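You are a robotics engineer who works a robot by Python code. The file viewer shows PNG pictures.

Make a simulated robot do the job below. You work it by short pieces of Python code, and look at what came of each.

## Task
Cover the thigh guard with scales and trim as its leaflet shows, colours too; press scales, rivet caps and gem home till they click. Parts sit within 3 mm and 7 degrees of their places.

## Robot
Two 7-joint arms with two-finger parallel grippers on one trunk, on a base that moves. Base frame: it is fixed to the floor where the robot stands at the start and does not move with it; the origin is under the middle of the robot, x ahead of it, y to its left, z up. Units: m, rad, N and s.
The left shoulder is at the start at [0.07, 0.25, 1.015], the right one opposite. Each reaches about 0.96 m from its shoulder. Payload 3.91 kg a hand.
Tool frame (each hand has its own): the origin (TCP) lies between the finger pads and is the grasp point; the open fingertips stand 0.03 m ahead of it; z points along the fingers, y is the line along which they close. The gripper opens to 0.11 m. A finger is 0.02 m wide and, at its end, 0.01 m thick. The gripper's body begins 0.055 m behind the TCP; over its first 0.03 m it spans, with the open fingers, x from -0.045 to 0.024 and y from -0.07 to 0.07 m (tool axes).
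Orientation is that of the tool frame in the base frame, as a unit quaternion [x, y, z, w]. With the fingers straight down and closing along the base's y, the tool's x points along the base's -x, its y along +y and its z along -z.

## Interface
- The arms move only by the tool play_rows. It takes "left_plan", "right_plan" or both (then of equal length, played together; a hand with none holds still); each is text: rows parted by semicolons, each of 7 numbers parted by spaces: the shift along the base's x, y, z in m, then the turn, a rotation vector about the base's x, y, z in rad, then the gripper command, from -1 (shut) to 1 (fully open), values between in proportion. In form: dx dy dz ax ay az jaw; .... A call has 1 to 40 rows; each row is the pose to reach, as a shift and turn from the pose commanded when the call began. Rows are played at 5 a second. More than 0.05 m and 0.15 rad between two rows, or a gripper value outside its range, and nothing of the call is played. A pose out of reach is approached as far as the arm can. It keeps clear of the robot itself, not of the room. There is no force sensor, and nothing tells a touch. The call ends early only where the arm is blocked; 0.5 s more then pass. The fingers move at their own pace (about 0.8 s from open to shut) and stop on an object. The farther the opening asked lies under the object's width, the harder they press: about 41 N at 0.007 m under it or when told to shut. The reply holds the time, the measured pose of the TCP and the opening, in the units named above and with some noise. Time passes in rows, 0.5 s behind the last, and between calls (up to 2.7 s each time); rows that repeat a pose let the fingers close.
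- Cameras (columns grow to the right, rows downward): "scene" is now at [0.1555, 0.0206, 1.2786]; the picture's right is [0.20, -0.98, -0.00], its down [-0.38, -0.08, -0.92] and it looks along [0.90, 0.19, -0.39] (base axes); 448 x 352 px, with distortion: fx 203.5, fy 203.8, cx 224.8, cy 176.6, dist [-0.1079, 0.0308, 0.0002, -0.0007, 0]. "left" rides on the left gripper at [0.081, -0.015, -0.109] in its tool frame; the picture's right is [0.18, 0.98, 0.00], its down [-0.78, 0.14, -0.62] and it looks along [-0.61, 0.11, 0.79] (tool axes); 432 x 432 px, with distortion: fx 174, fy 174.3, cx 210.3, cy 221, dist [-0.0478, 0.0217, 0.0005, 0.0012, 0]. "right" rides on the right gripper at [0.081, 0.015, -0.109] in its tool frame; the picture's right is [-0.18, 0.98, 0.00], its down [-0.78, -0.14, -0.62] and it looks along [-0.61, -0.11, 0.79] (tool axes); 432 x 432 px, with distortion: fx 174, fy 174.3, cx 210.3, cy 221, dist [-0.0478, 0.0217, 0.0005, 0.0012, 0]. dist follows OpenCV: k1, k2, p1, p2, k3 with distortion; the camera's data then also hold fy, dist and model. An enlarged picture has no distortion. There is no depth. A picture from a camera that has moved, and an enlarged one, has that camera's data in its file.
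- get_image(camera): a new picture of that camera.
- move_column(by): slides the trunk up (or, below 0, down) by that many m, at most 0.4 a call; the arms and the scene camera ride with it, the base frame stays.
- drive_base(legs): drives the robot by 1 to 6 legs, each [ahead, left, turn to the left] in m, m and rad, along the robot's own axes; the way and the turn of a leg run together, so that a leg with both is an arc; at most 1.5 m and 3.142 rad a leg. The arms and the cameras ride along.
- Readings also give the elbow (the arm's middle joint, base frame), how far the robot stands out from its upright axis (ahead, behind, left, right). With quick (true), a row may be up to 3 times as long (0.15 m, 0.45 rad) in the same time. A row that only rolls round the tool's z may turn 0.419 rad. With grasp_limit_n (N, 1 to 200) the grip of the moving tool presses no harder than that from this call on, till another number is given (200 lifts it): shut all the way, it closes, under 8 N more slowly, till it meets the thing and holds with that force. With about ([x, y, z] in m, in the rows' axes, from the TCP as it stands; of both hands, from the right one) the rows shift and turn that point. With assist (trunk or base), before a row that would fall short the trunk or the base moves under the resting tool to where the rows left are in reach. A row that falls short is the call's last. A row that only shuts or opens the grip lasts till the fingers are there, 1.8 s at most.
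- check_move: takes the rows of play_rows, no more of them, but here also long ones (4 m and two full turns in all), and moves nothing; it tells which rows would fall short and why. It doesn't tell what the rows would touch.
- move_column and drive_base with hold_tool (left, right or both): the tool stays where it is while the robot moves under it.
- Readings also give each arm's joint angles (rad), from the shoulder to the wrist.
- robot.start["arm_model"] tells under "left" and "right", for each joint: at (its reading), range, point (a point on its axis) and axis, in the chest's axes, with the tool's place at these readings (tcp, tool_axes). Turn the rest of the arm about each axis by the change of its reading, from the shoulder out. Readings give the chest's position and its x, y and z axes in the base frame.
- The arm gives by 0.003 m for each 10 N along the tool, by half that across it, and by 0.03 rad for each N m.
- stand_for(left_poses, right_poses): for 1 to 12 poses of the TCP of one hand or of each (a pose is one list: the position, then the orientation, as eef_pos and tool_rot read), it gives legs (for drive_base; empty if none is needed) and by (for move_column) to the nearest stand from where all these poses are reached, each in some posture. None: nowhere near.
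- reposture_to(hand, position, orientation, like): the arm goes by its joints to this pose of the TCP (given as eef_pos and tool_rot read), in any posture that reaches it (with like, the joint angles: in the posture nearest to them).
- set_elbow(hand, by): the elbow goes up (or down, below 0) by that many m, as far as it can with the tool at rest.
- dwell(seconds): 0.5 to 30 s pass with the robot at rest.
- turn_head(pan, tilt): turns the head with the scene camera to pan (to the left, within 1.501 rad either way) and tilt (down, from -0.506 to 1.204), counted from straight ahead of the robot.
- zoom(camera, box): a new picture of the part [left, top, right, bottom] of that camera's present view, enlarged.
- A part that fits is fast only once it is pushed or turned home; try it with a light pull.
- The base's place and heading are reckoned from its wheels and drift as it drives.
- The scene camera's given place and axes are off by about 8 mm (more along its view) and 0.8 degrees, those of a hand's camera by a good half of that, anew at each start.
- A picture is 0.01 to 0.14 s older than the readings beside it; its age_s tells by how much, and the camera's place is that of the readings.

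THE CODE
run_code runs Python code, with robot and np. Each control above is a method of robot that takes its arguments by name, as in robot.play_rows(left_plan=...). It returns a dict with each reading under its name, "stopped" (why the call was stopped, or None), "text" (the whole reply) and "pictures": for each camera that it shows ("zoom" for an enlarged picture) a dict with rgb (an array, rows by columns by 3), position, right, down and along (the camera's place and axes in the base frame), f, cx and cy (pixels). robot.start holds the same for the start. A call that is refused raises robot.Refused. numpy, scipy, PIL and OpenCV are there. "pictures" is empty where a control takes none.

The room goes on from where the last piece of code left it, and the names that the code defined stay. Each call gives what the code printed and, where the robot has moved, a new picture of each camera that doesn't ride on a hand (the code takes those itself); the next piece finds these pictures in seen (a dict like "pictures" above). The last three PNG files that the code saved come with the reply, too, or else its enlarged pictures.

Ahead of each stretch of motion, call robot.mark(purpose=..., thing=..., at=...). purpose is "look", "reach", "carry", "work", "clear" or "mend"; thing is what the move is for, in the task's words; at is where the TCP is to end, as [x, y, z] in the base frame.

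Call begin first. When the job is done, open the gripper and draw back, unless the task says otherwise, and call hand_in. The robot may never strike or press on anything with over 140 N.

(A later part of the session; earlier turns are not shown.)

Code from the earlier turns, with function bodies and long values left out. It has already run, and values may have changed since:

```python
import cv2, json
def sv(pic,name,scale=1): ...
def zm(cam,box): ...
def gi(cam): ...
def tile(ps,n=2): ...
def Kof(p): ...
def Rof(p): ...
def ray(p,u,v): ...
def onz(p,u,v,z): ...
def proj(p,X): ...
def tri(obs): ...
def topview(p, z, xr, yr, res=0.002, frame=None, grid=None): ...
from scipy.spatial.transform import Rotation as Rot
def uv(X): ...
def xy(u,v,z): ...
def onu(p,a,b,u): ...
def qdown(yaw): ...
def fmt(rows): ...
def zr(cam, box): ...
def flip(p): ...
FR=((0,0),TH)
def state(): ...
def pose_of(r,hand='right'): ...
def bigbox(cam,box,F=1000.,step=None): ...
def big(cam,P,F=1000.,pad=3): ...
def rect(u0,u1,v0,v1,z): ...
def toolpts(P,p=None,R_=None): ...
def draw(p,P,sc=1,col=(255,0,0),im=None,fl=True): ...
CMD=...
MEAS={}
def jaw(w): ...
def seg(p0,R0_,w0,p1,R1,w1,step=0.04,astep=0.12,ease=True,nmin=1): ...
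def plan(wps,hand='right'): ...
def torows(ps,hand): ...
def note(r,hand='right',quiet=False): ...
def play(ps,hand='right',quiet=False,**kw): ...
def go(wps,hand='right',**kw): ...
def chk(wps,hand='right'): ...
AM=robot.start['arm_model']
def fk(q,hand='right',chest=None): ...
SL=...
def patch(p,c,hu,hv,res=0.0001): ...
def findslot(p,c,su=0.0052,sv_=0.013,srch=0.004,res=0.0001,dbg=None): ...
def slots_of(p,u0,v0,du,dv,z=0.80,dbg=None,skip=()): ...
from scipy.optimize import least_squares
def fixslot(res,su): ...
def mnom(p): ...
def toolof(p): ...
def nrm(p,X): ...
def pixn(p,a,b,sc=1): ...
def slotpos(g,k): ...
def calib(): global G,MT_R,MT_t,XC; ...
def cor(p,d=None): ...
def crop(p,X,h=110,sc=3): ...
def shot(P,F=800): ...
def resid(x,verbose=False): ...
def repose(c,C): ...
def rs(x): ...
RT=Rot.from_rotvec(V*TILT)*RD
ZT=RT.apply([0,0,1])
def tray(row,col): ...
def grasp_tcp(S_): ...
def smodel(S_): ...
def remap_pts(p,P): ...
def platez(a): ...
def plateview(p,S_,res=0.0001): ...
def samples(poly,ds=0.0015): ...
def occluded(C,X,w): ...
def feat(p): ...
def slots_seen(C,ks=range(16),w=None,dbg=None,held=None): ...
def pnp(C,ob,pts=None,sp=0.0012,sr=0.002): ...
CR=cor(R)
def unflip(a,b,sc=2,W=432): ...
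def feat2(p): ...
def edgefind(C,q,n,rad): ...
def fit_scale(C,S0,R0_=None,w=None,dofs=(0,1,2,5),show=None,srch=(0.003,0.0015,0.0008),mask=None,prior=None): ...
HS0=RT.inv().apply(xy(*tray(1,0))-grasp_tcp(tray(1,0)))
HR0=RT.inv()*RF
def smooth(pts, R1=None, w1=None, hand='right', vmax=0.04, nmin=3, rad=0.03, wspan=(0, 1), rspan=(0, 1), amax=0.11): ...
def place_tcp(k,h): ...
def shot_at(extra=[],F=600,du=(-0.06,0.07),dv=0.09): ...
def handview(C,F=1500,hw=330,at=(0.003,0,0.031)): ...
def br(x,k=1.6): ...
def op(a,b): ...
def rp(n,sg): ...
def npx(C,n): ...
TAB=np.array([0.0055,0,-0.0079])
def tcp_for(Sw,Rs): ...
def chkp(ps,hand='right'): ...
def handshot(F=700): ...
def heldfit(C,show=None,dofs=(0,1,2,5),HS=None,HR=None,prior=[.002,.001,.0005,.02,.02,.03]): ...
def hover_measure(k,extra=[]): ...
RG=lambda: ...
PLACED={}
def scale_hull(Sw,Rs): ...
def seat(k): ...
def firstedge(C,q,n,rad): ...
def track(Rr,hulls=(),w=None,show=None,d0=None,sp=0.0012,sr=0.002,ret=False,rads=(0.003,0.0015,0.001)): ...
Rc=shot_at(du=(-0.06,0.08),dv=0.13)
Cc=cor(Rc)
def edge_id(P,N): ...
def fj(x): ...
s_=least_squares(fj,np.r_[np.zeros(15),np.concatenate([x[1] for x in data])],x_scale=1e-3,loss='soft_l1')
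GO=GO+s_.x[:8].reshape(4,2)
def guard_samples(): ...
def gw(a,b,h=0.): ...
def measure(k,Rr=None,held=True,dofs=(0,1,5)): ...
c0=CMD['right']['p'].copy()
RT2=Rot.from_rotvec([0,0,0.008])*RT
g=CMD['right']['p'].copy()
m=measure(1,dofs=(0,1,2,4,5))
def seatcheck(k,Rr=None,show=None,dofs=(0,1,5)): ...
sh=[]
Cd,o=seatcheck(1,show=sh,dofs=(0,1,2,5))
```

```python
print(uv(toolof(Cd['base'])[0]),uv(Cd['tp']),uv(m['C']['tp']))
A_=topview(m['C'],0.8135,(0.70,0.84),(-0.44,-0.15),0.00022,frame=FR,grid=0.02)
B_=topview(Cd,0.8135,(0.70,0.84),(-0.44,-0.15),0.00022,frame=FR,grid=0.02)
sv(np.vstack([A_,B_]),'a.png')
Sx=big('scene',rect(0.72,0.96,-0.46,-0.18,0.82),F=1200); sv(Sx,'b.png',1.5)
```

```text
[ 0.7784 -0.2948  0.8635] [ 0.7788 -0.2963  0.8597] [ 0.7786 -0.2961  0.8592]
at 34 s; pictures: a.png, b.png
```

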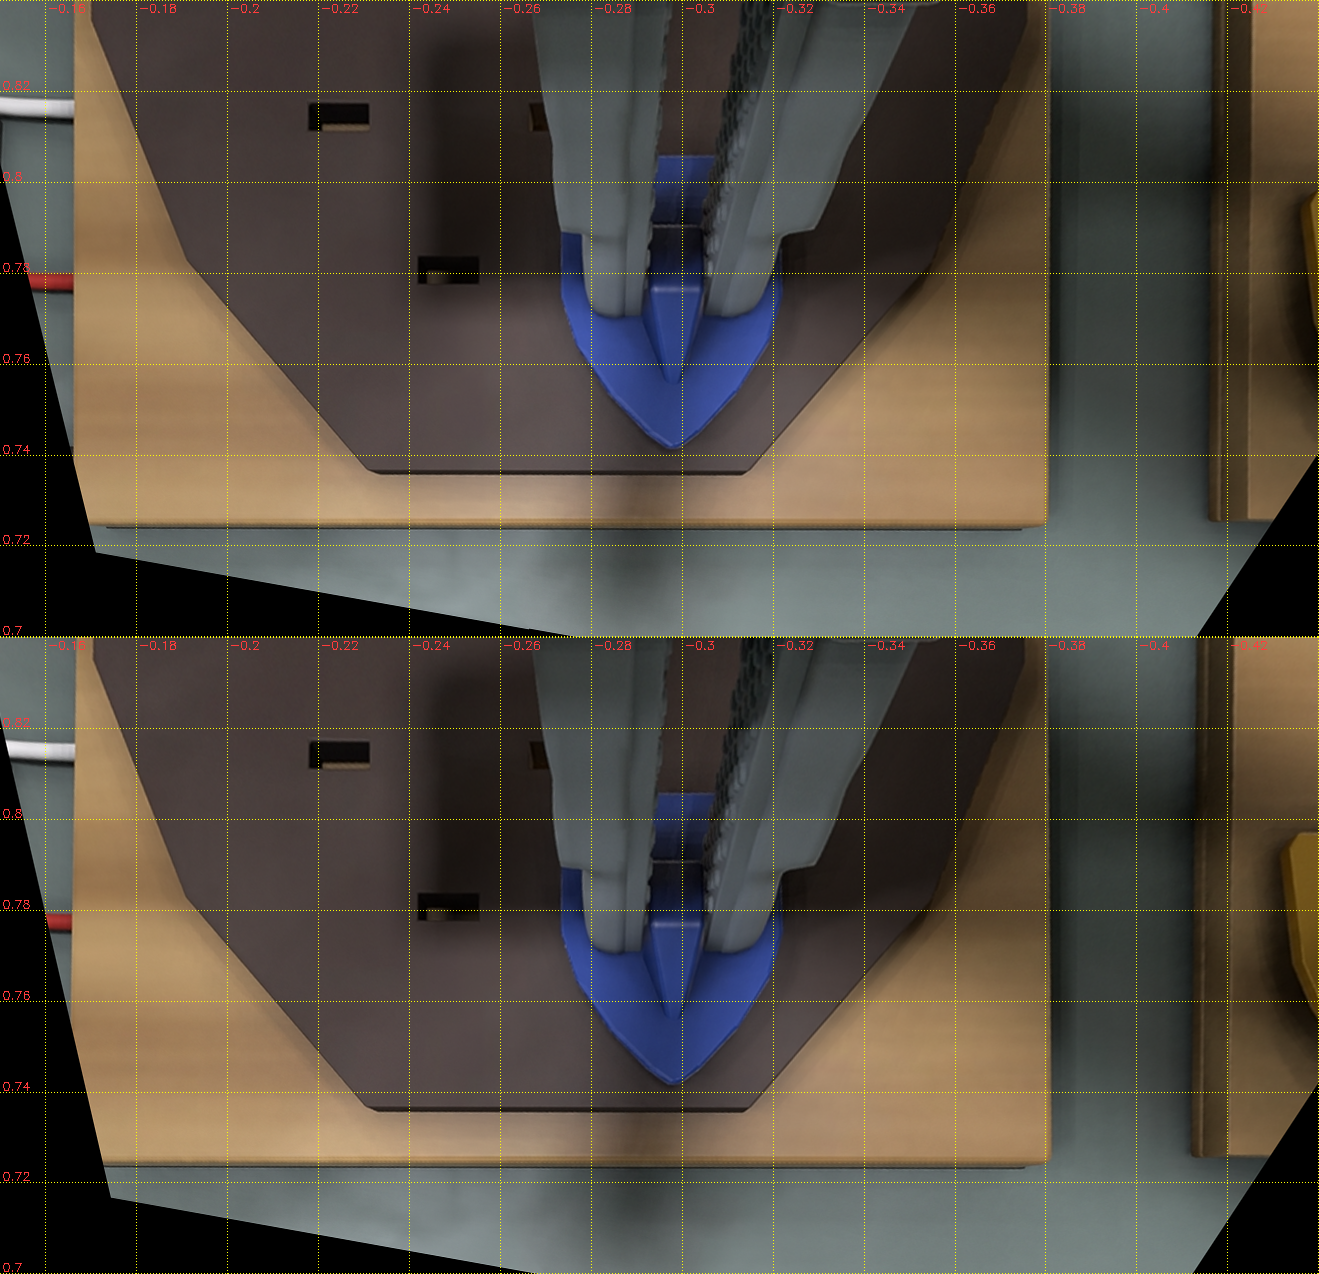

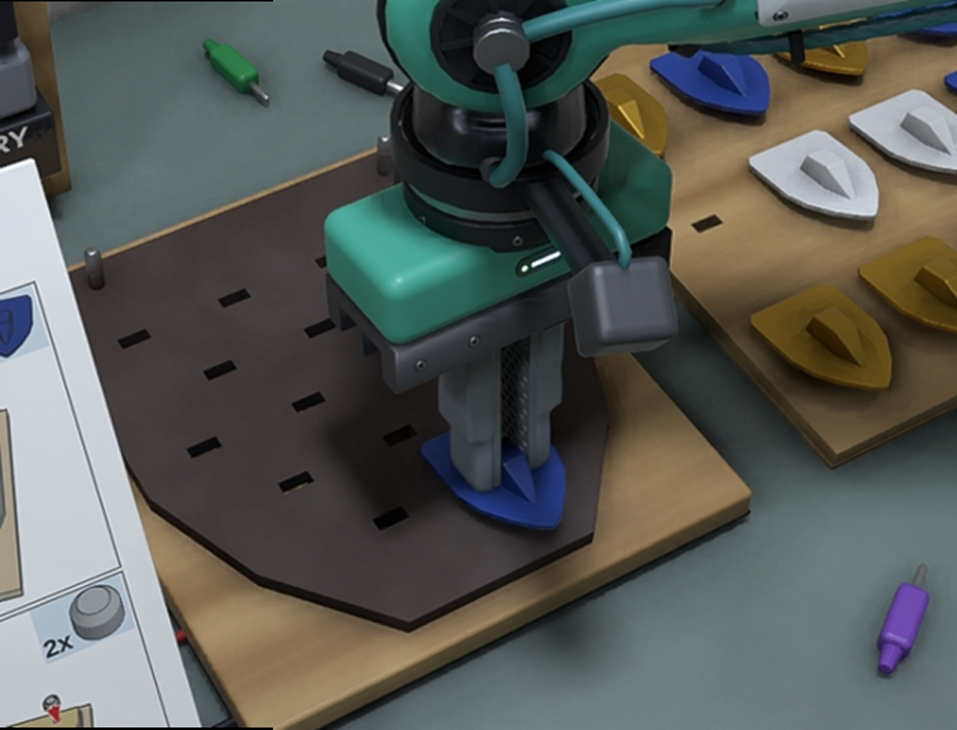

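```python
PLACED[1]='blue'
def to_tray(rc,pre=(),h=0.015):
    g=grasp_tcp(tray(*rc)); hv=g+[0,0,h]
    ps=list(pre); save=dict(CMD['right'])
    if ps: CMD['right']=dict(p=ps[-1][0],R=ps[-1][1],w=ps[-1][2])
    c0=CMD['right']['p']; top=0.892
    ps+=smooth([[c0[0],c0[1],top],[hv[0],hv[1],top-0.008],hv],R1=RT,w1=0.022,rad=0.025,nmin=5)
    CMD['right']=save
    return ps
robot.mark(purpose='clear',thing='blue scale',at=list(g+[0,0,0.03]))
r=play([(g+[0,0,0.002],RT2,0.),(g+[0,0,0.0],RT2,0.),(g,RT2,0.022)])
Ce,o=seatcheck(1)
CMD['right']['p']=toolof(Ce['base'])[0]*0.5+MEAS['right']['p']*0.5
robot.mark(purpose='reach',thing='blue scale',at=list(grasp_tcp(tray(2,1))))
r=play(to_tray((2,1)))
def tray_look(rc):
    S_=xy(*tray(*rc)); Rr=shot([S_+xy(a,b,0) for a in(-.04,.032) for b in(-.028,.028)],F=700); C=cor(Rr)
    dz=np.array([0,0,0.5*(MEAS['right']['p'][2]-C['tp'][2])]); C=cor(Rr,np.r_[dz,0,0,0]); sh=[]
    o=fit_scale(C,S_,dofs=(0,1,5),show=sh,srch=(0.004,0.002,0.001),prior=[.004,.004,.002,.03,.03,.05])
    d=grasp_tcp(uv(o[0]))-C['tp']; print('  tray',rc,np.round(o[2]*1e3,2),o[3],'to go',np.round(uv(d)*1e3,1))
    return dict(C=C,d=d,o=o,sh=sh)
t=tray_look((2,1)); sv(t['sh'][0],'a.png')
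```

```text
t 35.0 stop None uvz [ 0.7761 -0.2954  0.8604] err mm [-1.8  1.3 -1.4] rot [-0.007  0.005  0.   ] w 0.022 elb [ 0.61 -0.59  1.16] q [ 1.571  1.077 -1.897  2.1   -1.623  1.365 -2.131]
  seat 1 [ 0.36 -0.2   0.    0.    0.   -2.62] (54, 54, 0.065) hand above seat [ 0.2  0.5 -0.1] 112 0.06
t 38.1 stop None uvz [ 0.93   -0.5167  0.8637] err mm [ 1.3 -0.3 -0.8] rot [-0.004 -0.004 -0.002] w 0.022 elb [ 0.6  -0.59  1.16] q [ 1.583  1.082 -1.874  1.368 -1.473  1.41  -2.871]
  tray (2, 1) [-0.5   0.71  0.    0.    0.   -3.29] (61, 62, 0.082) to go [ -0.7   0.8 -14.2]
at 38 s; pictures: scene, a.png
```

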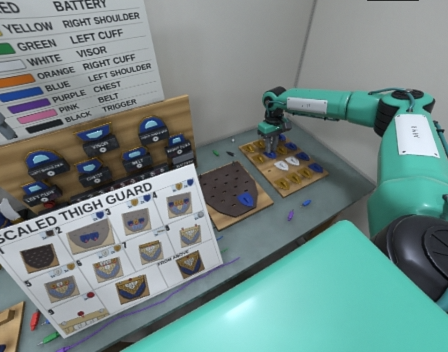

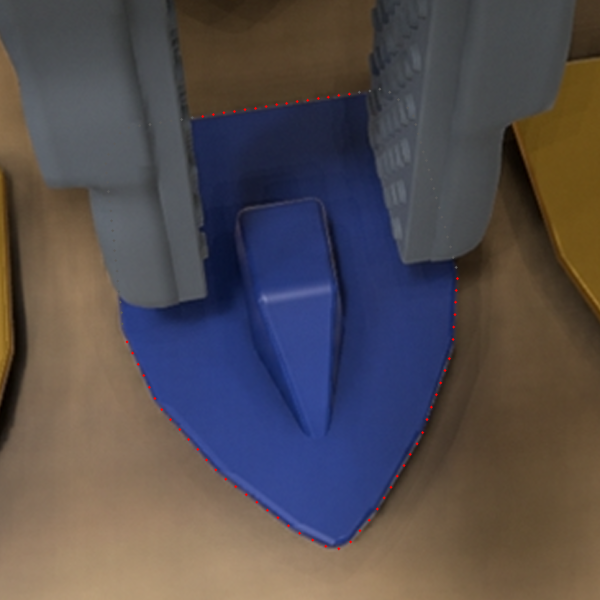

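```python
for rc in((0,3),(1,3),(3,3),(3,2),(0,2),(3,1)):
    print(rc,robot.check_move(right_plan=torows([(grasp_tcp(tray(*rc)),RT,0.022)],'right'))['text'])
print(uv(onz(CR,*unflip(806,693),0.80)),uv(onz(CR,*unflip(625,415),0.80)),uv(onz(CR,*unflip(556,411),0.80)),uv(onz(CR,*unflip(368,440),0.80)))
```

```text
(0, 3) right hand would fall short: row 1 (row 1: joint 7 at its end (1 is at the shoulder); short by 0.013 m and 0.017 rad; another posture of the arm reaches the last pose; with assist the robot looks for a place from which the rows are in reach)
(1, 3) right hand would fall short: row 1 (row 1: joint 7 at its end (1 is at the shoulder); short by 0.041 m and 0.0 rad; another posture of the arm reaches the last pose; with assist the robot looks for a place from which the rows are in reach)
(3, 3) right hand would fall short: row 1 (row 1: joint 7 at its end (1 is at the shoulder); short by 0.094 m and 0.0 rad; another posture of the arm reaches the last pose; with assist the robot looks for a place from which the rows are in reach)
(3, 2) right hand would fall short: row 1 (row 1: joint 7 at its end (1 is at the shoulder); short by 0.048 m and 0.0 rad; another posture of the arm reaches the last pose; with assist the robot looks for a place from which the rows are in reach)
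(0, 2) every row is in reach
(3, 1) every row is in reach
[ 0.5842 -0.8003  0.8   ] [ 1.0884 -0.8023  0.8   ] [ 1.1292 -0.6512  0.8   ] [ 1.1288 -0.2262  0.8   ]
at 38 s; pictures: scene
```

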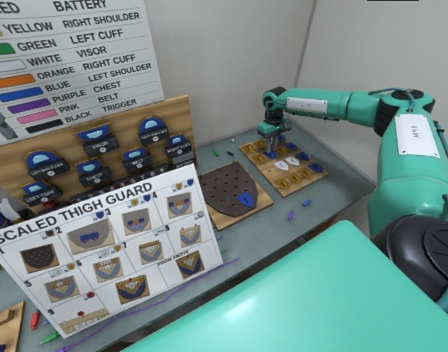

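```python
HOV=0.009
RP=Rot.from_rotvec([0,0,0.003])*RT
BIAS=xy(0.0003,-0.0002,0)
def pick_carry(t,k,colour,via=None):
    g=CMD['right']['p']+t['d']-[0,0,0.0006]
    robot.mark(purpose='reach',thing=colour+' scale',at=list(g))
    ps=smooth([g],nmin=3)+[(g,CMD['right']['R'],0.0)]
    r=play(ps,grasp_limit_n=20,quiet=True); print('  grip',MEAS['right']['w'],r['stopped'])
    if r['stopped'] or not 0.009<MEAS['right']['w']<0.0125: raise RuntimeError('grip')
    CMD['right']['p']=0.5*(MEAS['right']['p']+toolof(gi('right'))[0]); g=CMD['right']['p']
    h=place_tcp(k,HOV); top=0.897
    robot.mark(purpose='carry',thing=colour+' scale',at=list(place_tcp(k,0)))
    r=play(smooth([[g[0],g[1],top]]+([] if via is None else via)+[[h[0],h[1],top],h],R1=RP,rad=0.02,nmin=6))
    if r['stopped'] or not 0.009<MEAS['right']['w']<0.0125: raise RuntimeError('lost')
    return measure(k)
m=pick_carry(t,0,'blue'); sv(m['sh'][1],'a.png',1.2)
```

```text
grip 0.0109 None
t 43.2 stop None uvz [ 0.779  -0.2494  0.8698] err mm [-0.   0.8  1. ] rot [-0.003  0.     0.001] w 0.0108 elb [ 0.64 -0.57  1.16] q [ 1.578  0.967 -1.888  2.11  -1.609  1.361 -2.012]
held [ 0.65 -0.12  0.09] [-0.001  0.     0.005] (46, 50, 0.061)
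  d [ 1.9  0.7  0.8  0.5  1.  -0.7] {'n': 128, 'inl': 114, 'med': 0.093, 'sd': array([0.09, 0.13, 0.18])} 
  tab-slot mm [ 1.32  1.3  10.25] rot [-0.003  0.    -0.   ] hand-cmd [2.  1.6 1.2]
at 43 s; pictures: scene, a.png
```

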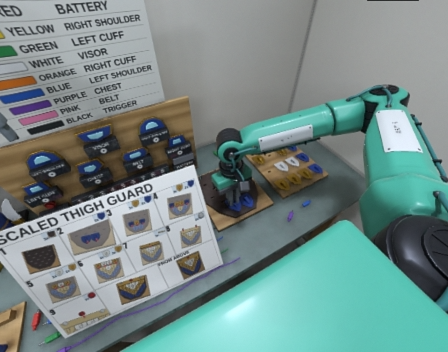

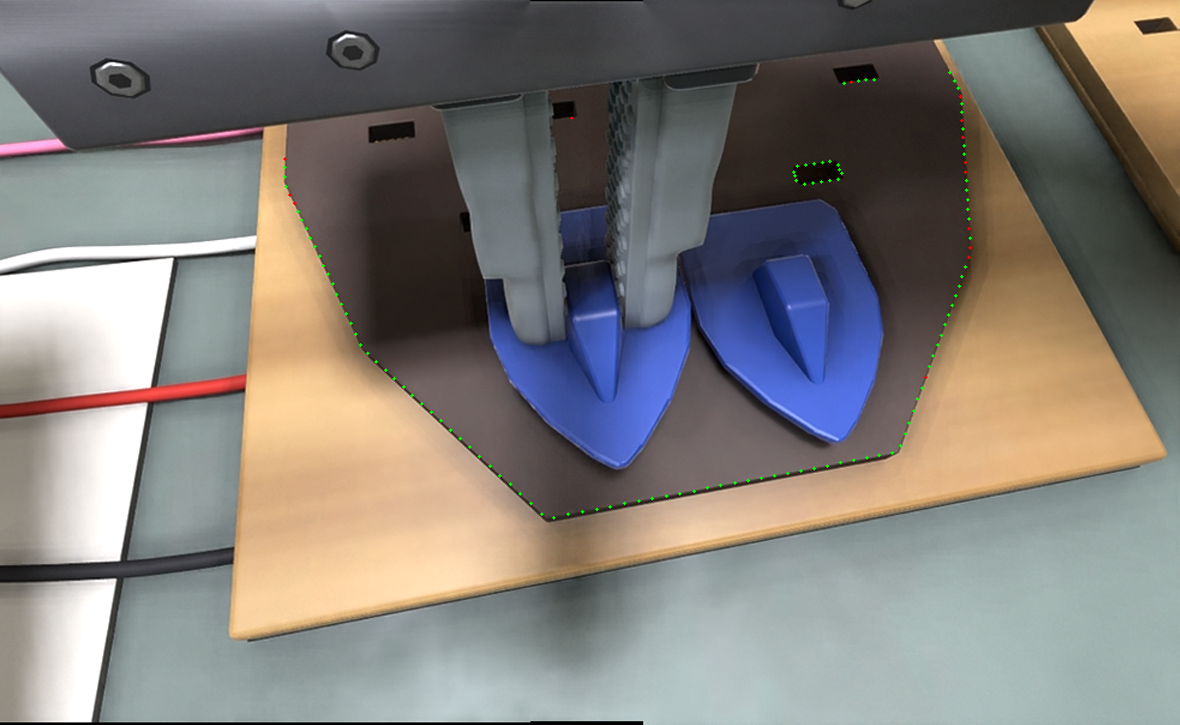

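```python
o=fit_scale(m['C'],seat(1)[0]-[0,0,0.0004],seat(1)[1],dofs=(0,1,5),mask=lambda P:P[:,1]<0.012); print('scale 1',np.round(o[2]*1e3,2),o[3])
def insert(m,k,colour,press=0.006):
    Rn=CMD['right']['R']; g=CMD['right']['p']-m['off']+BIAS; h=m['off'][2]
    robot.mark(purpose='work',thing=colour+' scale',at=list(g))
    zs=[max(h-0.002,0.0065),0.0045,0.001,-0.0035,-press]
    r=play([(g+[0,0,z],Rn,0.) for z in zs])
    m2=measure(k); m2['g']=g; return m2
def pull(m2,k,colour,up=0.0018):
    Rn=CMD['right']['R']; g=m2['g']
    r=play([(g+[0,0,z],Rn,0.) for z in(-0.002,up)],grasp_limit_n=2)
    m3=measure(k); m3['g']=g
    z0=0.5*(toolof(m3['R'])[0][2]+MEAS['right']['p'][2]); print('  hand rose (readings) to',round((z0-place_tcp(k,0)[2])*1e3,1),'scale over seat',round(m3['off'][2]*1e3,2))
    return m3
m2=insert(m,0,'blue'); sv(m2['sh'][1],'a.png',1.2)
```

```text
scale 1 [ 0.31 -0.35  0.    0.    0.    0.26] (53, 59, 0.067)
t 44.3 stop None uvz [ 0.7777 -0.2512  0.8578] err mm [-0.3  0.5  5.2] rot [ 0.002 -0.003  0.003] w 0.0108 elb [ 0.64 -0.57  1.16] q [ 1.553  0.972 -1.895  2.101 -1.632  1.339 -2.025]
held [ 0.5  -0.18  0.07] [-0.001  0.     0.009] (50, 51, 0.108)
  d [ 1.8  1.3 -0.2  0.3  0.7  0.1] {'n': 115, 'inl': 106, 'med': 0.073, 'sd': array([0.07, 0.12, 0.18])} 
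  tab-slot mm [ 0.5  -0.29 -1.39] rot [ 0.002 -0.004 -0.002] hand-cmd [1.9 1.4 5.9]
at 44 s; pictures: scene, a.png
```

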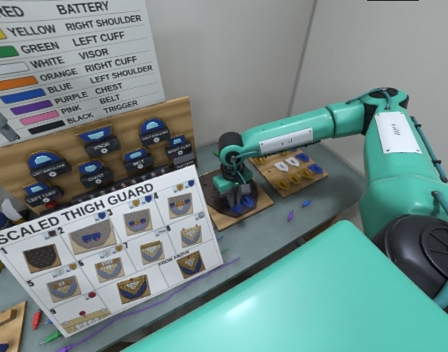

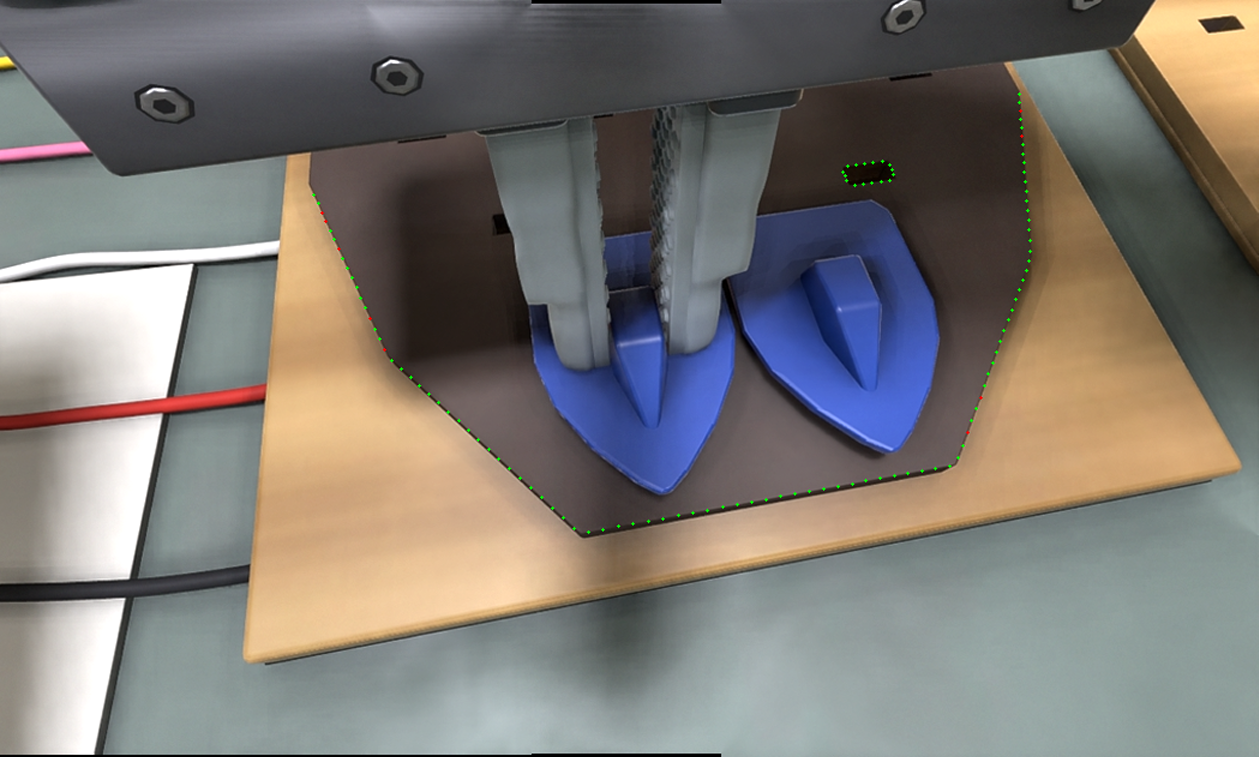

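```python
BIAS=xy(0.00045,-0.0003,0)
def pull(m2,k,colour,up=0.0022):
    Rn=CMD['right']['R']; g=m2['g']; z0=m2['off'][2]
    r=play([(g+[0,0,z],Rn,0.) for z in(z0-0.001,z0+up)],grasp_limit_n=2,quiet=True)
    m3=measure(k); m3['g']=g+[0,0,z0]
    zr=lambda mm,rd:0.5*(toolof(mm['R'])[0][2]+rd)
    rose=zr(m3,MEAS['right']['p'][2])-zr(m2,m2['R']['m']['p'][2]); rel=m3['off'][2]-z0
    print('  PULL: hand rose %.1f mm, scale rose from the guard %.2f mm, w %.4f'%(rose*1e3,rel*1e3,MEAS['right']['w'])); m3['rel']=rel; m3['rose']=rose
    return m3
m3=pull(m2,0,'blue')
```

```text
held [ 0.48 -0.17  0.06] [-0.001  0.     0.009] (52, 52, 0.079)
  d [ 1.3  0.8  0.2 -0.1  0.6 -0.7] {'n': 115, 'inl': 106, 'med': 0.049, 'sd': array([0.07, 0.11, 0.18])} 
  tab-slot mm [ 0.49 -0.29 -1.31] rot [ 0.001 -0.002 -0.004] hand-cmd [ 1.9  1.4 -0.9]
  PULL: hand rose -0.1 mm, scale rose from the guard 0.08 mm, w 0.0108
at 45 s; pictures: scene, 305_zoom.png, 306_zoom.png, 307_zoom.png
```

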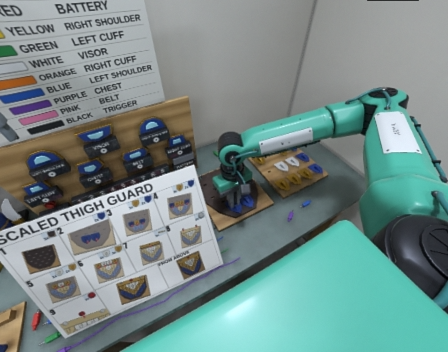

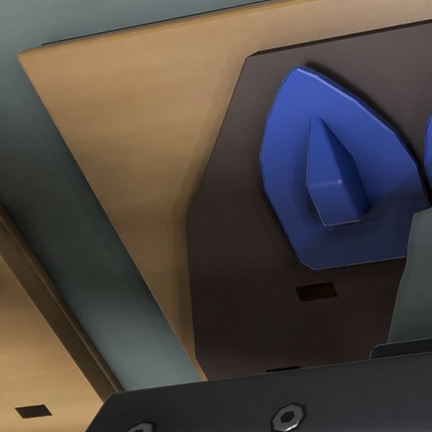

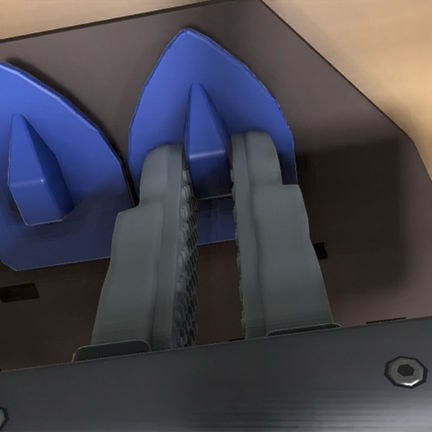

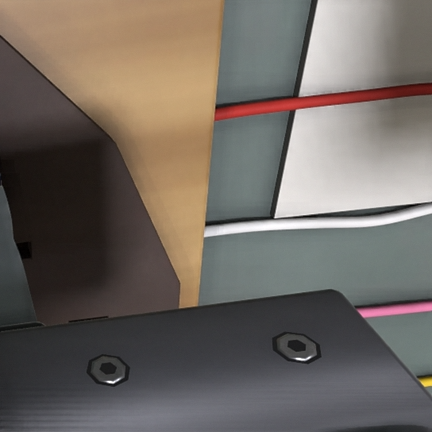

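```python
r=play([(CMD['right']['p']+[0,0,0.002],CMD['right']['R'],0.)],quiet=False)
m4=measure(0); print('rose',(toolof(m4['R'])[0][2]-toolof(m2['R'])[0][2])*1e3,(MEAS['right']['p'][2]-m2['R']['m']['p'][2])*1e3)
sv(m4['sh'][1],'a.png',0.8)
```

```text
t 45.5 stop None uvz [ 0.7784 -0.2512  0.8593] err mm [ 0.5  0.6 -2.1] rot [-0.003  0.     0.005] w 0.0108 elb [ 0.64 -0.57  1.16] q [ 1.557  0.97  -1.892  2.107 -1.63   1.346 -2.018]
held [ 0.49 -0.21  0.07] [-0.001 -0.     0.007] (50, 51, 0.077)
  d [ 2.2  2.2  0.2 -0.2 -0.3 -3.7] {'n': 114, 'inl': 106, 'med': 0.086, 'sd': array([0.08, 0.11, 0.19])} 
  tab-slot mm [ 0.44 -0.34 -1.32] rot [-0.001 -0.003 -0.003] hand-cmd [ 1.8  1.4 -2.9]
rose -0.3541242833380309 1.4999999999999458
at 46 s; pictures: scene, a.png
```

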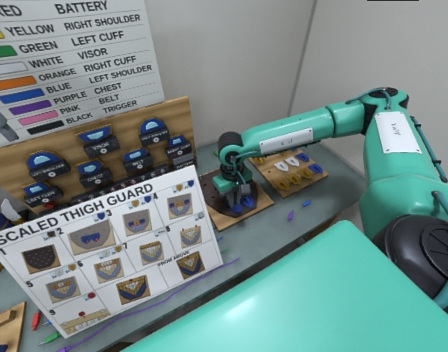

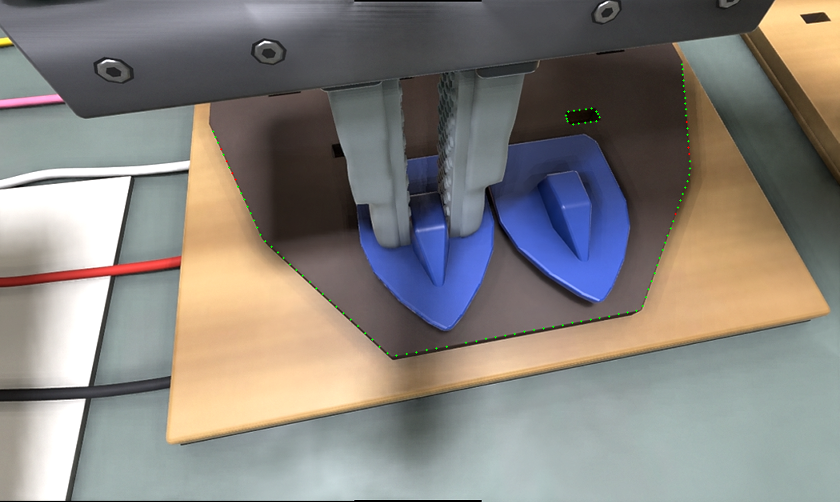

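```python
def bgshift(Ca,Cb,reg,z):
    A_=cv2.cvtColor(topview(Ca,z,reg[:2],reg[2:],0.0002,frame=FR),cv2.COLOR_RGB2GRAY).astype(np.float32)
    B_=cv2.cvtColor(topview(Cb,z,reg[:2],reg[2:],0.0002,frame=FR),cv2.COLOR_RGB2GRAY).astype(np.float32)
    msk=cv2.erode(((A_>0)&(B_>0)).astype(np.uint8),np.ones((25,25),np.uint8))
    cc,M=cv2.findTransformECC(A_,B_,np.eye(2,3,dtype=np.float32),cv2.MOTION_TRANSLATION,(3,100,1e-6),msk,5)
    return np.round([-M[1,2]*0.2,-M[0,2]*0.2,cc],2)
for mm in(m3,m4):
    print('tray',bgshift(m2['C'],mm['C'],(0.77,0.87,-0.47,-0.40),0.811),'wires',bgshift(m2['C'],mm['C'],(0.74,0.83,-0.155,-0.12),0.803))
```

```text
tray [-0.18 -0.01  1.  ] wires [0.04 0.1  0.99]
tray [-0.5   0.6   0.99] wires [0.57 0.5  1.  ]
at 46 s; pictures: none, as the robot has not moved
```

```python
PLACED[0]='blue'
RANGE=np.array(AM['right']['range'])
def ik(p,R_,q0,hand='right',elbz=None):
    def f_(q):
        t_,A_,pts=fk(q,hand)
        return np.r_[(t_-p)*10,Rot.from_matrix(A_@R_.as_matrix().T).as_rotvec(),(q-q0)*0.002,0 if elbz is None else (pts[3][2]-elbz)*1.0]
    rg=np.array(AM[hand]['range'])
    s_=least_squares(f_,np.clip(q0,rg[:,0]+1e-3,rg[:,1]-1e-3),bounds=(rg[:,0],rg[:,1])); return s_.x,np.linalg.norm(s_.fun[:6])
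def simflip(pa,Ra_,pb,Rb_):
    qa,e=ik(pa,Ra_,MEAS['right']['q'],elbz=1.17); qb,e2=ik(pb,Rb_,qa+np.r_[0,0,0,0,np.pi,-2*qa[5],np.pi],elbz=1.17)
    print(qa,qb,round(e,4),round(e2,4)); dev=0
    for s in np.linspace(0,1,9):
        t_,A_,pts=fk(qa+s*(qb-qa)); tt=np.clip((t_-pa)@(pb-pa)/((pb-pa)@(pb-pa)),0,1); dd=np.linalg.norm(pa+tt*(pb-pa)-t_); dev=max(dev,dd)
        print('  ',round(s,2),'tip',np.round(uv(t_+A_[:,2]*0.03),2),'cam',np.round(uv(t_+A_@[0.09,0.015,-0.11]),2),'elb',np.round(uv(pts[3]),2),round(dd,3))
    return qa,qb
qa,qb=simflip(xy(0.80,-0.38,1.03),RT,xy(0.78,-0.55,0.96),RT)
```

```text
[ 1.5752  1.2366 -1.4343  2.     -1.4141  1.7955 -2.3584] [ 1.7141  1.4926 -1.7708  1.8103  1.6102 -1.6421  0.3159] 0.0 0.0
   0.0 tip [ 0.8  -0.38  1.  ] cam [ 0.73 -0.37  1.15] elb [ 0.55 -0.62  1.17] 0.0
   0.12 tip [ 0.81 -0.28  1.03] cam [ 0.75 -0.32  1.18] elb [ 0.54 -0.62  1.17] 0.085
   0.25 tip [ 0.86 -0.23  1.1 ] cam [ 0.8  -0.31  1.24] elb [ 0.52 -0.63  1.17] 0.16
   0.38 tip [ 0.93 -0.25  1.17] cam [ 0.88 -0.37  1.28] elb [ 0.51 -0.63  1.17] 0.215
   0.5 tip [ 1.01 -0.34  1.19] cam [ 0.93 -0.47  1.25] elb [ 0.5  -0.64  1.17] 0.246
   0.62 tip [ 1.04 -0.45  1.15] cam [ 0.92 -0.56  1.17] elb [ 0.49 -0.64  1.17] 0.252
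   0.75 tip [ 1.   -0.54  1.05] cam [ 0.85 -0.59  1.09] elb [ 0.47 -0.64  1.17] 0.211
   0.88 tip [ 0.9  -0.57  0.96] cam [ 0.77 -0.57  1.06] elb [ 0.46 -0.64  1.17] 0.115
   1.0 tip [ 0.78 -0.55  0.93] cam [ 0.71 -0.54  1.08] elb [ 0.45 -0.65  1.17] 0.0
at 46 s; pictures: none, as the robot has not moved
```

```python
pb=xy(0.777,-0.58,0.93)
def trial(wr,q6,verbose=False):
    # wrist at wr, tool pitched toward the forearm
    q,e=ik(wr+0.19*ZT,RT,MEAS['right']['q'],elbz=1.17); q=q.copy(); q[5]=q6
    t_,A_,pts=fk(q); return t_,Rot.from_matrix(A_)
for wr,q6 in((xy(0.78,-0.40,1.18),0.8),(xy(0.76,-0.42,1.16),0.5),(xy(0.78,-0.45,1.16),0.6)):
    pa,Ra_=trial(wr,q6); print(uv(pa),uv(Ra_.apply([0,0,1]))); qa,qb=simflip(pa,Ra_,pb,RT)
```

```text
[ 0.8709 -0.2983  1.0478] [ 0.4785  0.5352 -0.6962]
[ 1.6054  1.3743 -1.5706  2.1233 -1.4541  0.8    -2.3864] [ 1.8136  1.5076 -1.9519  1.7475  1.593  -1.564   0.2342] 0.0 0.0
   0.0 tip [ 0.89 -0.28  1.03] cam [ 0.74 -0.33  1.09] elb [ 0.5  -0.64  1.17] 0.0
   0.12 tip [ 0.91 -0.26  1.08] cam [ 0.76 -0.3   1.16] elb [ 0.49 -0.64  1.17] 0.052
   0.25 tip [ 0.95 -0.29  1.13] cam [ 0.82 -0.34  1.22] elb [ 0.48 -0.64  1.17] 0.108
   0.38 tip [ 1.   -0.36  1.16] cam [ 0.87 -0.43  1.25] elb [ 0.48 -0.64  1.17] 0.167
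   0.5 tip [ 1.02 -0.46  1.13] cam [ 0.9  -0.54  1.21] elb [ 0.47 -0.64  1.17] 0.211
   0.62 tip [ 1.01 -0.55  1.07] cam [ 0.87 -0.61  1.14] elb [ 0.46 -0.64  1.17] 0.211
   0.75 tip [ 0.95 -0.61  0.99] cam [ 0.81 -0.63  1.07] elb [ 0.46 -0.64  1.17] 0.165
   0.88 tip [ 0.87 -0.61  0.92] cam [ 0.74 -0.61  1.04] elb [ 0.45 -0.65  1.17] 0.087
   1.0 tip [ 0.77 -0.58  0.9 ] cam [ 0.7  -0.57  1.05] elb [ 0.44 -0.65  1.17] 0.0
[ 0.8803 -0.3079  1.0649] [ 0.6332  0.59   -0.5009]
[ 1.6535  1.4526 -1.6788  2.1555 -1.4892  0.5    -2.438 ] [ 1.8147  1.5075 -1.953   1.7475  1.5931 -1.5639  0.2342] 0.0 0.0
   0.0 tip [ 0.9  -0.29  1.05] cam [ 0.74 -0.34  1.08] elb [ 0.46 -0.64  1.17] 0.0
   0.12 tip [ 0.92 -0.29  1.1 ] cam [ 0.77 -0.32  1.15] elb [ 0.46 -0.64  1.17] 0.049
   0.25 tip [ 0.96 -0.34  1.14] cam [ 0.81 -0.36  1.21] elb [ 0.46 -0.64  1.17] 0.107
   0.38 tip [ 1.   -0.42  1.15] cam [ 0.86 -0.45  1.24] elb [ 0.46 -0.64  1.17] 0.166
   0.5 tip [ 1.01 -0.51  1.12] cam [ 0.87 -0.56  1.2 ] elb [ 0.45 -0.65  1.17] 0.2
   0.62 tip [ 0.99 -0.59  1.05] cam [ 0.85 -0.63  1.13] elb [ 0.45 -0.65  1.17] 0.194
   0.75 tip [ 0.93 -0.62  0.98] cam [ 0.79 -0.64  1.07] elb [ 0.45 -0.65  1.17] 0.149
   0.88 tip [ 0.85 -0.62  0.92] cam [ 0.74 -0.61  1.04] elb [ 0.44 -0.65  1.17] 0.078
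   1.0 tip [ 0.77 -0.58  0.9 ] cam [ 0.7  -0.57  1.05] elb [ 0.44 -0.65  1.17] 0.0
[ 0.902  -0.3558  1.0489] [ 0.642   0.4956 -0.585 ]
[ 1.6541  1.4536 -1.679   2.0588 -1.4969  0.6    -2.5358] [ 1.8146  1.5075 -1.953   1.7475  1.5931 -1.5639  0.2342] 0.0 0.0
   0.0 tip [ 0.92 -0.34  1.03] cam [ 0.76 -0.38  1.07] elb [ 0.46 -0.64  1.17] 0.0
   0.12 tip [ 0.94 -0.33  1.08] cam [ 0.78 -0.35  1.13] elb [ 0.46 -0.64  1.17] 0.049
   0.25 tip [ 0.98 -0.37  1.13] cam [ 0.83 -0.38  1.2 ] elb [ 0.46 -0.64  1.17] 0.1
   0.38 tip [ 1.01 -0.44  1.15] cam [ 0.87 -0.47  1.24] elb [ 0.46 -0.64  1.17] 0.153
   0.5 tip [ 1.02 -0.53  1.12] cam [ 0.88 -0.57  1.21] elb [ 0.45 -0.65  1.17] 0.191
   0.62 tip [ 0.99 -0.6   1.05] cam [ 0.85 -0.64  1.14] elb [ 0.45 -0.65  1.17] 0.192
   0.75 tip [ 0.94 -0.63  0.98] cam [ 0.8  -0.65  1.07] elb [ 0.45 -0.65  1.17] 0.151
   0.88 tip [ 0.86 -0.62  0.92] cam [ 0.74 -0.61  1.04] elb [ 0.44 -0.65  1.17] 0.081
   1.0 tip [ 0.77 -0.58  0.9 ] cam [ 0.7  -0.57  1.05] elb [ 0.44 -0.65  1.17] 0.0
at 46 s; pictures: none, as the robot has not moved
```

```python
pb=xy(0.790,-0.59,0.945)
pa,Ra_=trial(xy(0.775,-0.46,1.16),0.45); print(uv(pa)); qa,qb=simflip(pa,Ra_,pb,RT)
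def release_rows(m3):
    g=m3['g']+[0,0,0.0008]; Rn=CMD['right']['R']
    return [(g,Rn,0.022)]
pre=release_rows(m3); save=dict(CMD['right']); CMD['right']=dict(p=pre[-1][0],R=pre[-1][1],w=0.022)
c0=CMD['right']['p']
ps=pre+smooth([c0+[0,0,0.05],pa],R1=Ra_,rspan=(0.12,1),rad=0.04,amax=0.135)
CMD['right']=save; print(len(ps)); chkp(ps)
```

```text
[ 0.9131 -0.3628  1.073 ]
[ 1.6769  1.4788 -1.7019  2.0575 -1.4999  0.45   -2.5623] [ 1.7277  1.4852 -1.8254  1.6928  1.5996 -1.6049  0.2039] 0.0 0.0
   0.0 tip [ 0.93 -0.35  1.06] cam [ 0.77 -0.38  1.07] elb [ 0.45 -0.65  1.17] 0.0
   0.12 tip [ 0.96 -0.35  1.11] cam [ 0.79 -0.36  1.14] elb [ 0.45 -0.65  1.17] 0.05
   0.25 tip [ 0.99 -0.4   1.15] cam [ 0.83 -0.39  1.21] elb [ 0.45 -0.65  1.17] 0.105
   0.38 tip [ 1.01 -0.48  1.16] cam [ 0.87 -0.49  1.24] elb [ 0.45 -0.65  1.17] 0.161
   0.5 tip [ 1.02 -0.56  1.13] cam [ 0.88 -0.59  1.22] elb [ 0.45 -0.65  1.17] 0.194
   0.62 tip [ 0.99 -0.63  1.06] cam [ 0.85 -0.65  1.15] elb [ 0.45 -0.65  1.17] 0.189
   0.75 tip [ 0.93 -0.66  0.99] cam [ 0.8  -0.66  1.08] elb [ 0.45 -0.65  1.17] 0.146
   0.88 tip [ 0.86 -0.64  0.93] cam [ 0.74 -0.62  1.05] elb [ 0.45 -0.65  1.17] 0.077
   1.0 tip [ 0.79 -0.59  0.92] cam [ 0.72 -0.58  1.07] elb [ 0.45 -0.65  1.17] 0.0
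17
every row is in reach
at 46 s; pictures: scene
```

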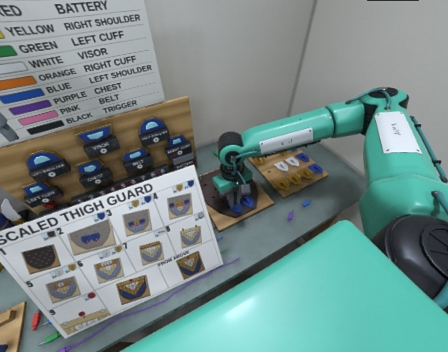

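```python
robot.mark(purpose='clear',thing='blue scale',at=list(pa))
r=play(ps)
q=MEAS['right']['q']; like=qb.copy()
robot.mark(purpose='reach',thing='blue scale',at=list(grasp_tcp(tray(0,3))))
try:
    r=robot.reposture_to(hand='right',position=list(pb),orientation=list(RT.as_quat()),like=list(like))
    CMD['right']=dict(p=pb.copy(),R=RT,w=0.022); note(r); print(r['text'])
except robot.Refused as e: print('refused',e)
```

```text
t 49.5 stop None uvz [ 0.913 -0.363  1.073] err mm [-0.1 -0.2 -0. ] rot [ 0.002 -0.    -0.005] w 0.022 elb [ 0.45 -0.64  1.16] q [ 1.62   1.489 -1.62   2.073 -1.52   0.471 -2.534]
t 54.6 stop None uvz [ 0.7891 -0.5895  0.945 ] err mm [-0.9  0.5  0. ] rot [ 0.002  0.001 -0.002] w 0.022 elb [ 0.45 -0.64  1.16] q [ 1.635  1.497 -1.709  1.707  1.597 -1.628  0.209]
time: 54.6
left_eef_pos: [0.7799, 0.4743, 1.2153]
left_tool_rot: [-0.149, 0.989, 0.001, -0.002]
left_grip_width: 0.1098
left_joint angles: [2.03, 0.754, -1.553, 1.695, 1.953, -1.85, 0.998]
left_elbow: [0.4928, 0.6854, 1.2962]
right_eef_pos: [0.9281, -0.33, 0.945]
right_tool_rot: [-0.148, 0.987, -0.009, -0.068]
right_grip_width: 0.022
right_joint angles: [1.635, 1.497, -1.709, 1.707, 1.597, -1.628, 0.209]
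right_elbow: [0.6166, -0.4833, 1.1631]
trunk travel left (down, up): [-0.597, 0.343]
robot x, y, heading: [0.3188, 0.0981, 0.296]
stands out: [0.609, 0.29, 0.581, 0.711]
chest position: [0.3166, 0.0984, 1.1632]
chest axes: [[0.9557, 0.2945, -0.0032], [-0.2945, 0.9557, 0.0011], [0.0034, -0.0001, 1.0]]
head pan, tilt: [-0.501, 0.852]
at 55 s; pictures: scene
```

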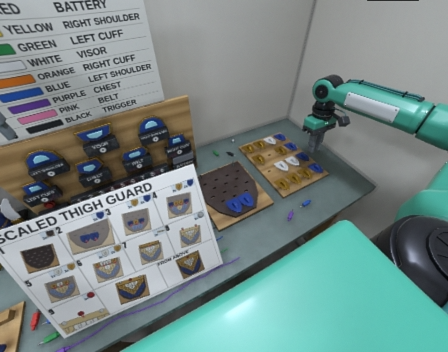

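```python
for p in [grasp_tcp(tray(*rc))+[0,0,dz] for rc,dz in(((0,3),0),((3,3),-0.002),((3,3),0.045))]+[place_tcp(k,0) for k in(2,12)]:
    print(robot.check_move(right_plan=torows([(p,RT,0.022)],'right'))['text'])
hv=grasp_tcp(tray(0,3))+[0,0,0.015]
r=play(smooth([hv+[0,0,0.025],hv],nmin=4))
t=tray_look((0,3)); sv(t['sh'][0],'a.png')
```

```text
every row is in reach
every row is in reach
every row is in reach
every row is in reach
every row is in reach
t 55.9 stop None uvz [ 0.7747 -0.632   0.8653] err mm [-1.4 -0.4  0.8] rot [ 0.003  0.003 -0.003] w 0.022 elb [ 0.44 -0.65  1.16] q [ 1.496  1.51  -1.768  1.607  1.573 -1.433  0.098]
  tray (0, 3) [-0.31 -0.59  0.    0.    0.    0.44] (60, 60, 0.049) to go [  1.   -0.1 -15.8]
at 56 s; pictures: scene, a.png
```

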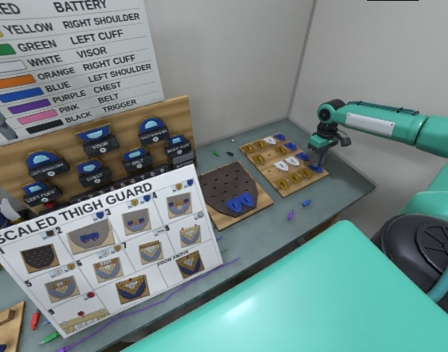

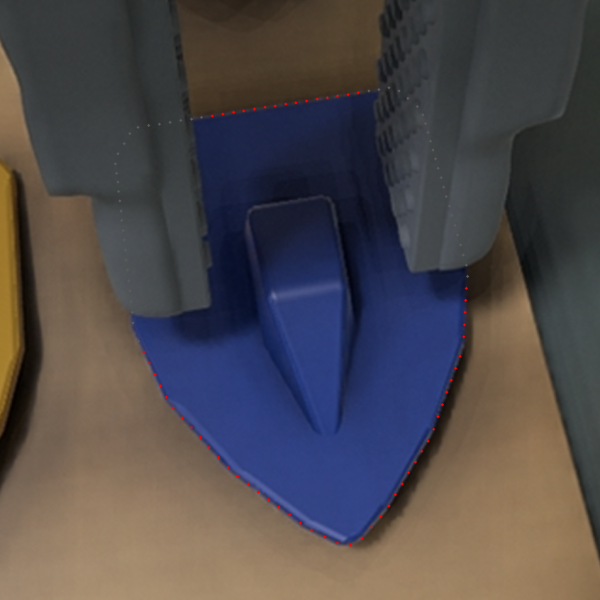

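```python
m=pick_carry(t,2,'blue'); sv(np.hstack([m['sh'][0],cv2.resize(m['sh'][1],(int(600*m['sh'][1].shape[1]/m['sh'][1].shape[0]),600))]),'a.png',0.9)
```

```text
grip 0.0107 None
t 61.8 stop None uvz [ 0.8131 -0.2287  0.8711] err mm [ 2.  -1.4  2.3] rot [-0.001  0.002  0.001] w 0.0103 elb [ 0.67 -0.54  1.14] q [ 1.499  0.888 -1.77   2.005  1.543 -1.421  1.108]
held [0.91 0.29 0.13] [-0.003  0.     0.021] (42, 44, 0.093)
  d [ 2.7  1.1  0.3 -1.2  0.4 -4.3] {'n': 199, 'inl': 171, 'med': 0.119, 'sd': array([0.11, 0.1 , 0.15])} 
  tab-slot mm [ 2.83  1.11 10.49] rot [-0.001  0.003 -0.019] hand-cmd [3.9 1.  1.5]
at 62 s; pictures: scene, a.png
```

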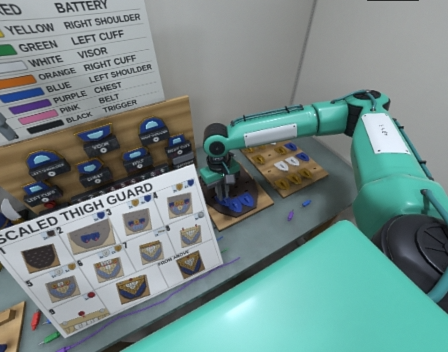

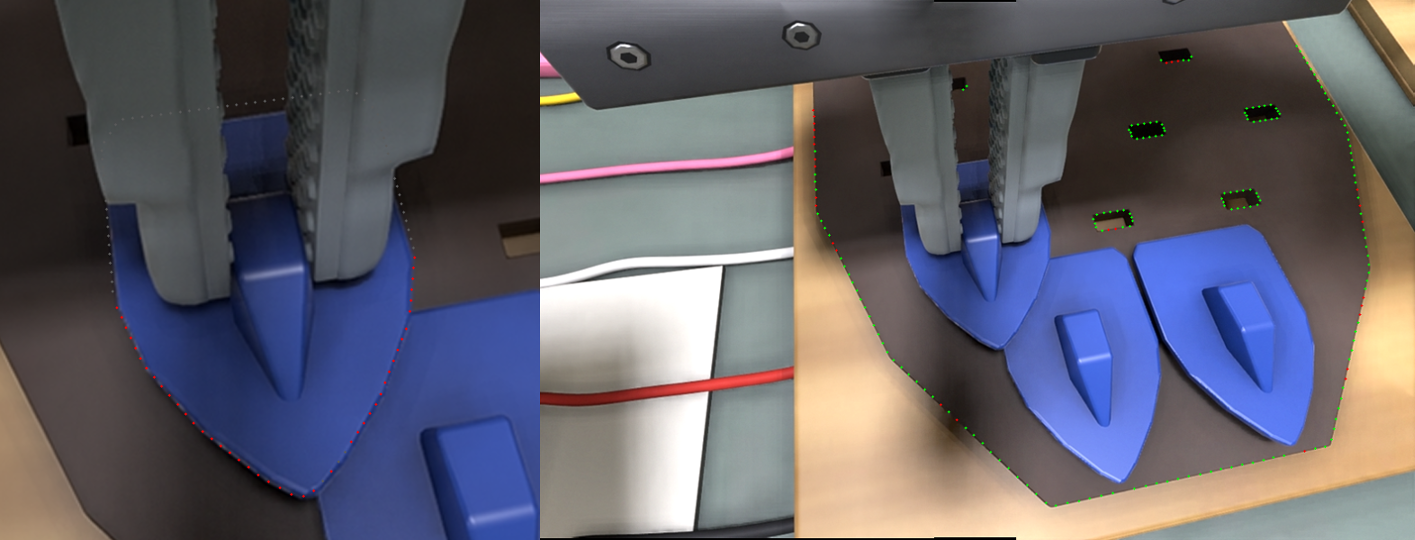

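```python
im=np.hstack([br(handview(m2['C'])),br(handview(m['C']))]); im[::40,::3]=(255,0,0)
sh=[]
for dofs in((0,1,2,5),(0,1,4,5),(0,1,2,4,5),range(6)):
    o=fit_scale(m['C'],m['C']['tp']+m['C']['tR'].apply(HS0+[0,0,0.002]),m['C']['tR']*HR0,dofs=dofs,show=sh,prior=[.003,.001,.004,.05,.1,.03],srch=(0.003,0.003,0.0015,0.0008))
    print(np.round((m['C']['tR'].inv().apply(o[0]-m['C']['tp'])-HS0)*1e3,2),np.round(o[2][3:],3),o[3])
sv(im,'a.png'); sv(np.hstack([sh[0],sh[2]]),'b.png')
```

```text
[-0.43  0.    5.37] [ 0.     0.    -0.015] (45, 49, 0.055)
[0.26 0.15 2.04] [ 0.    -0.043 -0.015] (44, 45, 0.053)
[-0.08 -0.    4.47] [ 0.     0.017 -0.018] (47, 51, 0.042)
[-0.07  0.01  4.41] [-0.016  0.021 -0.017] (48, 50, 0.035)
at 62 s; pictures: a.png, b.png
```

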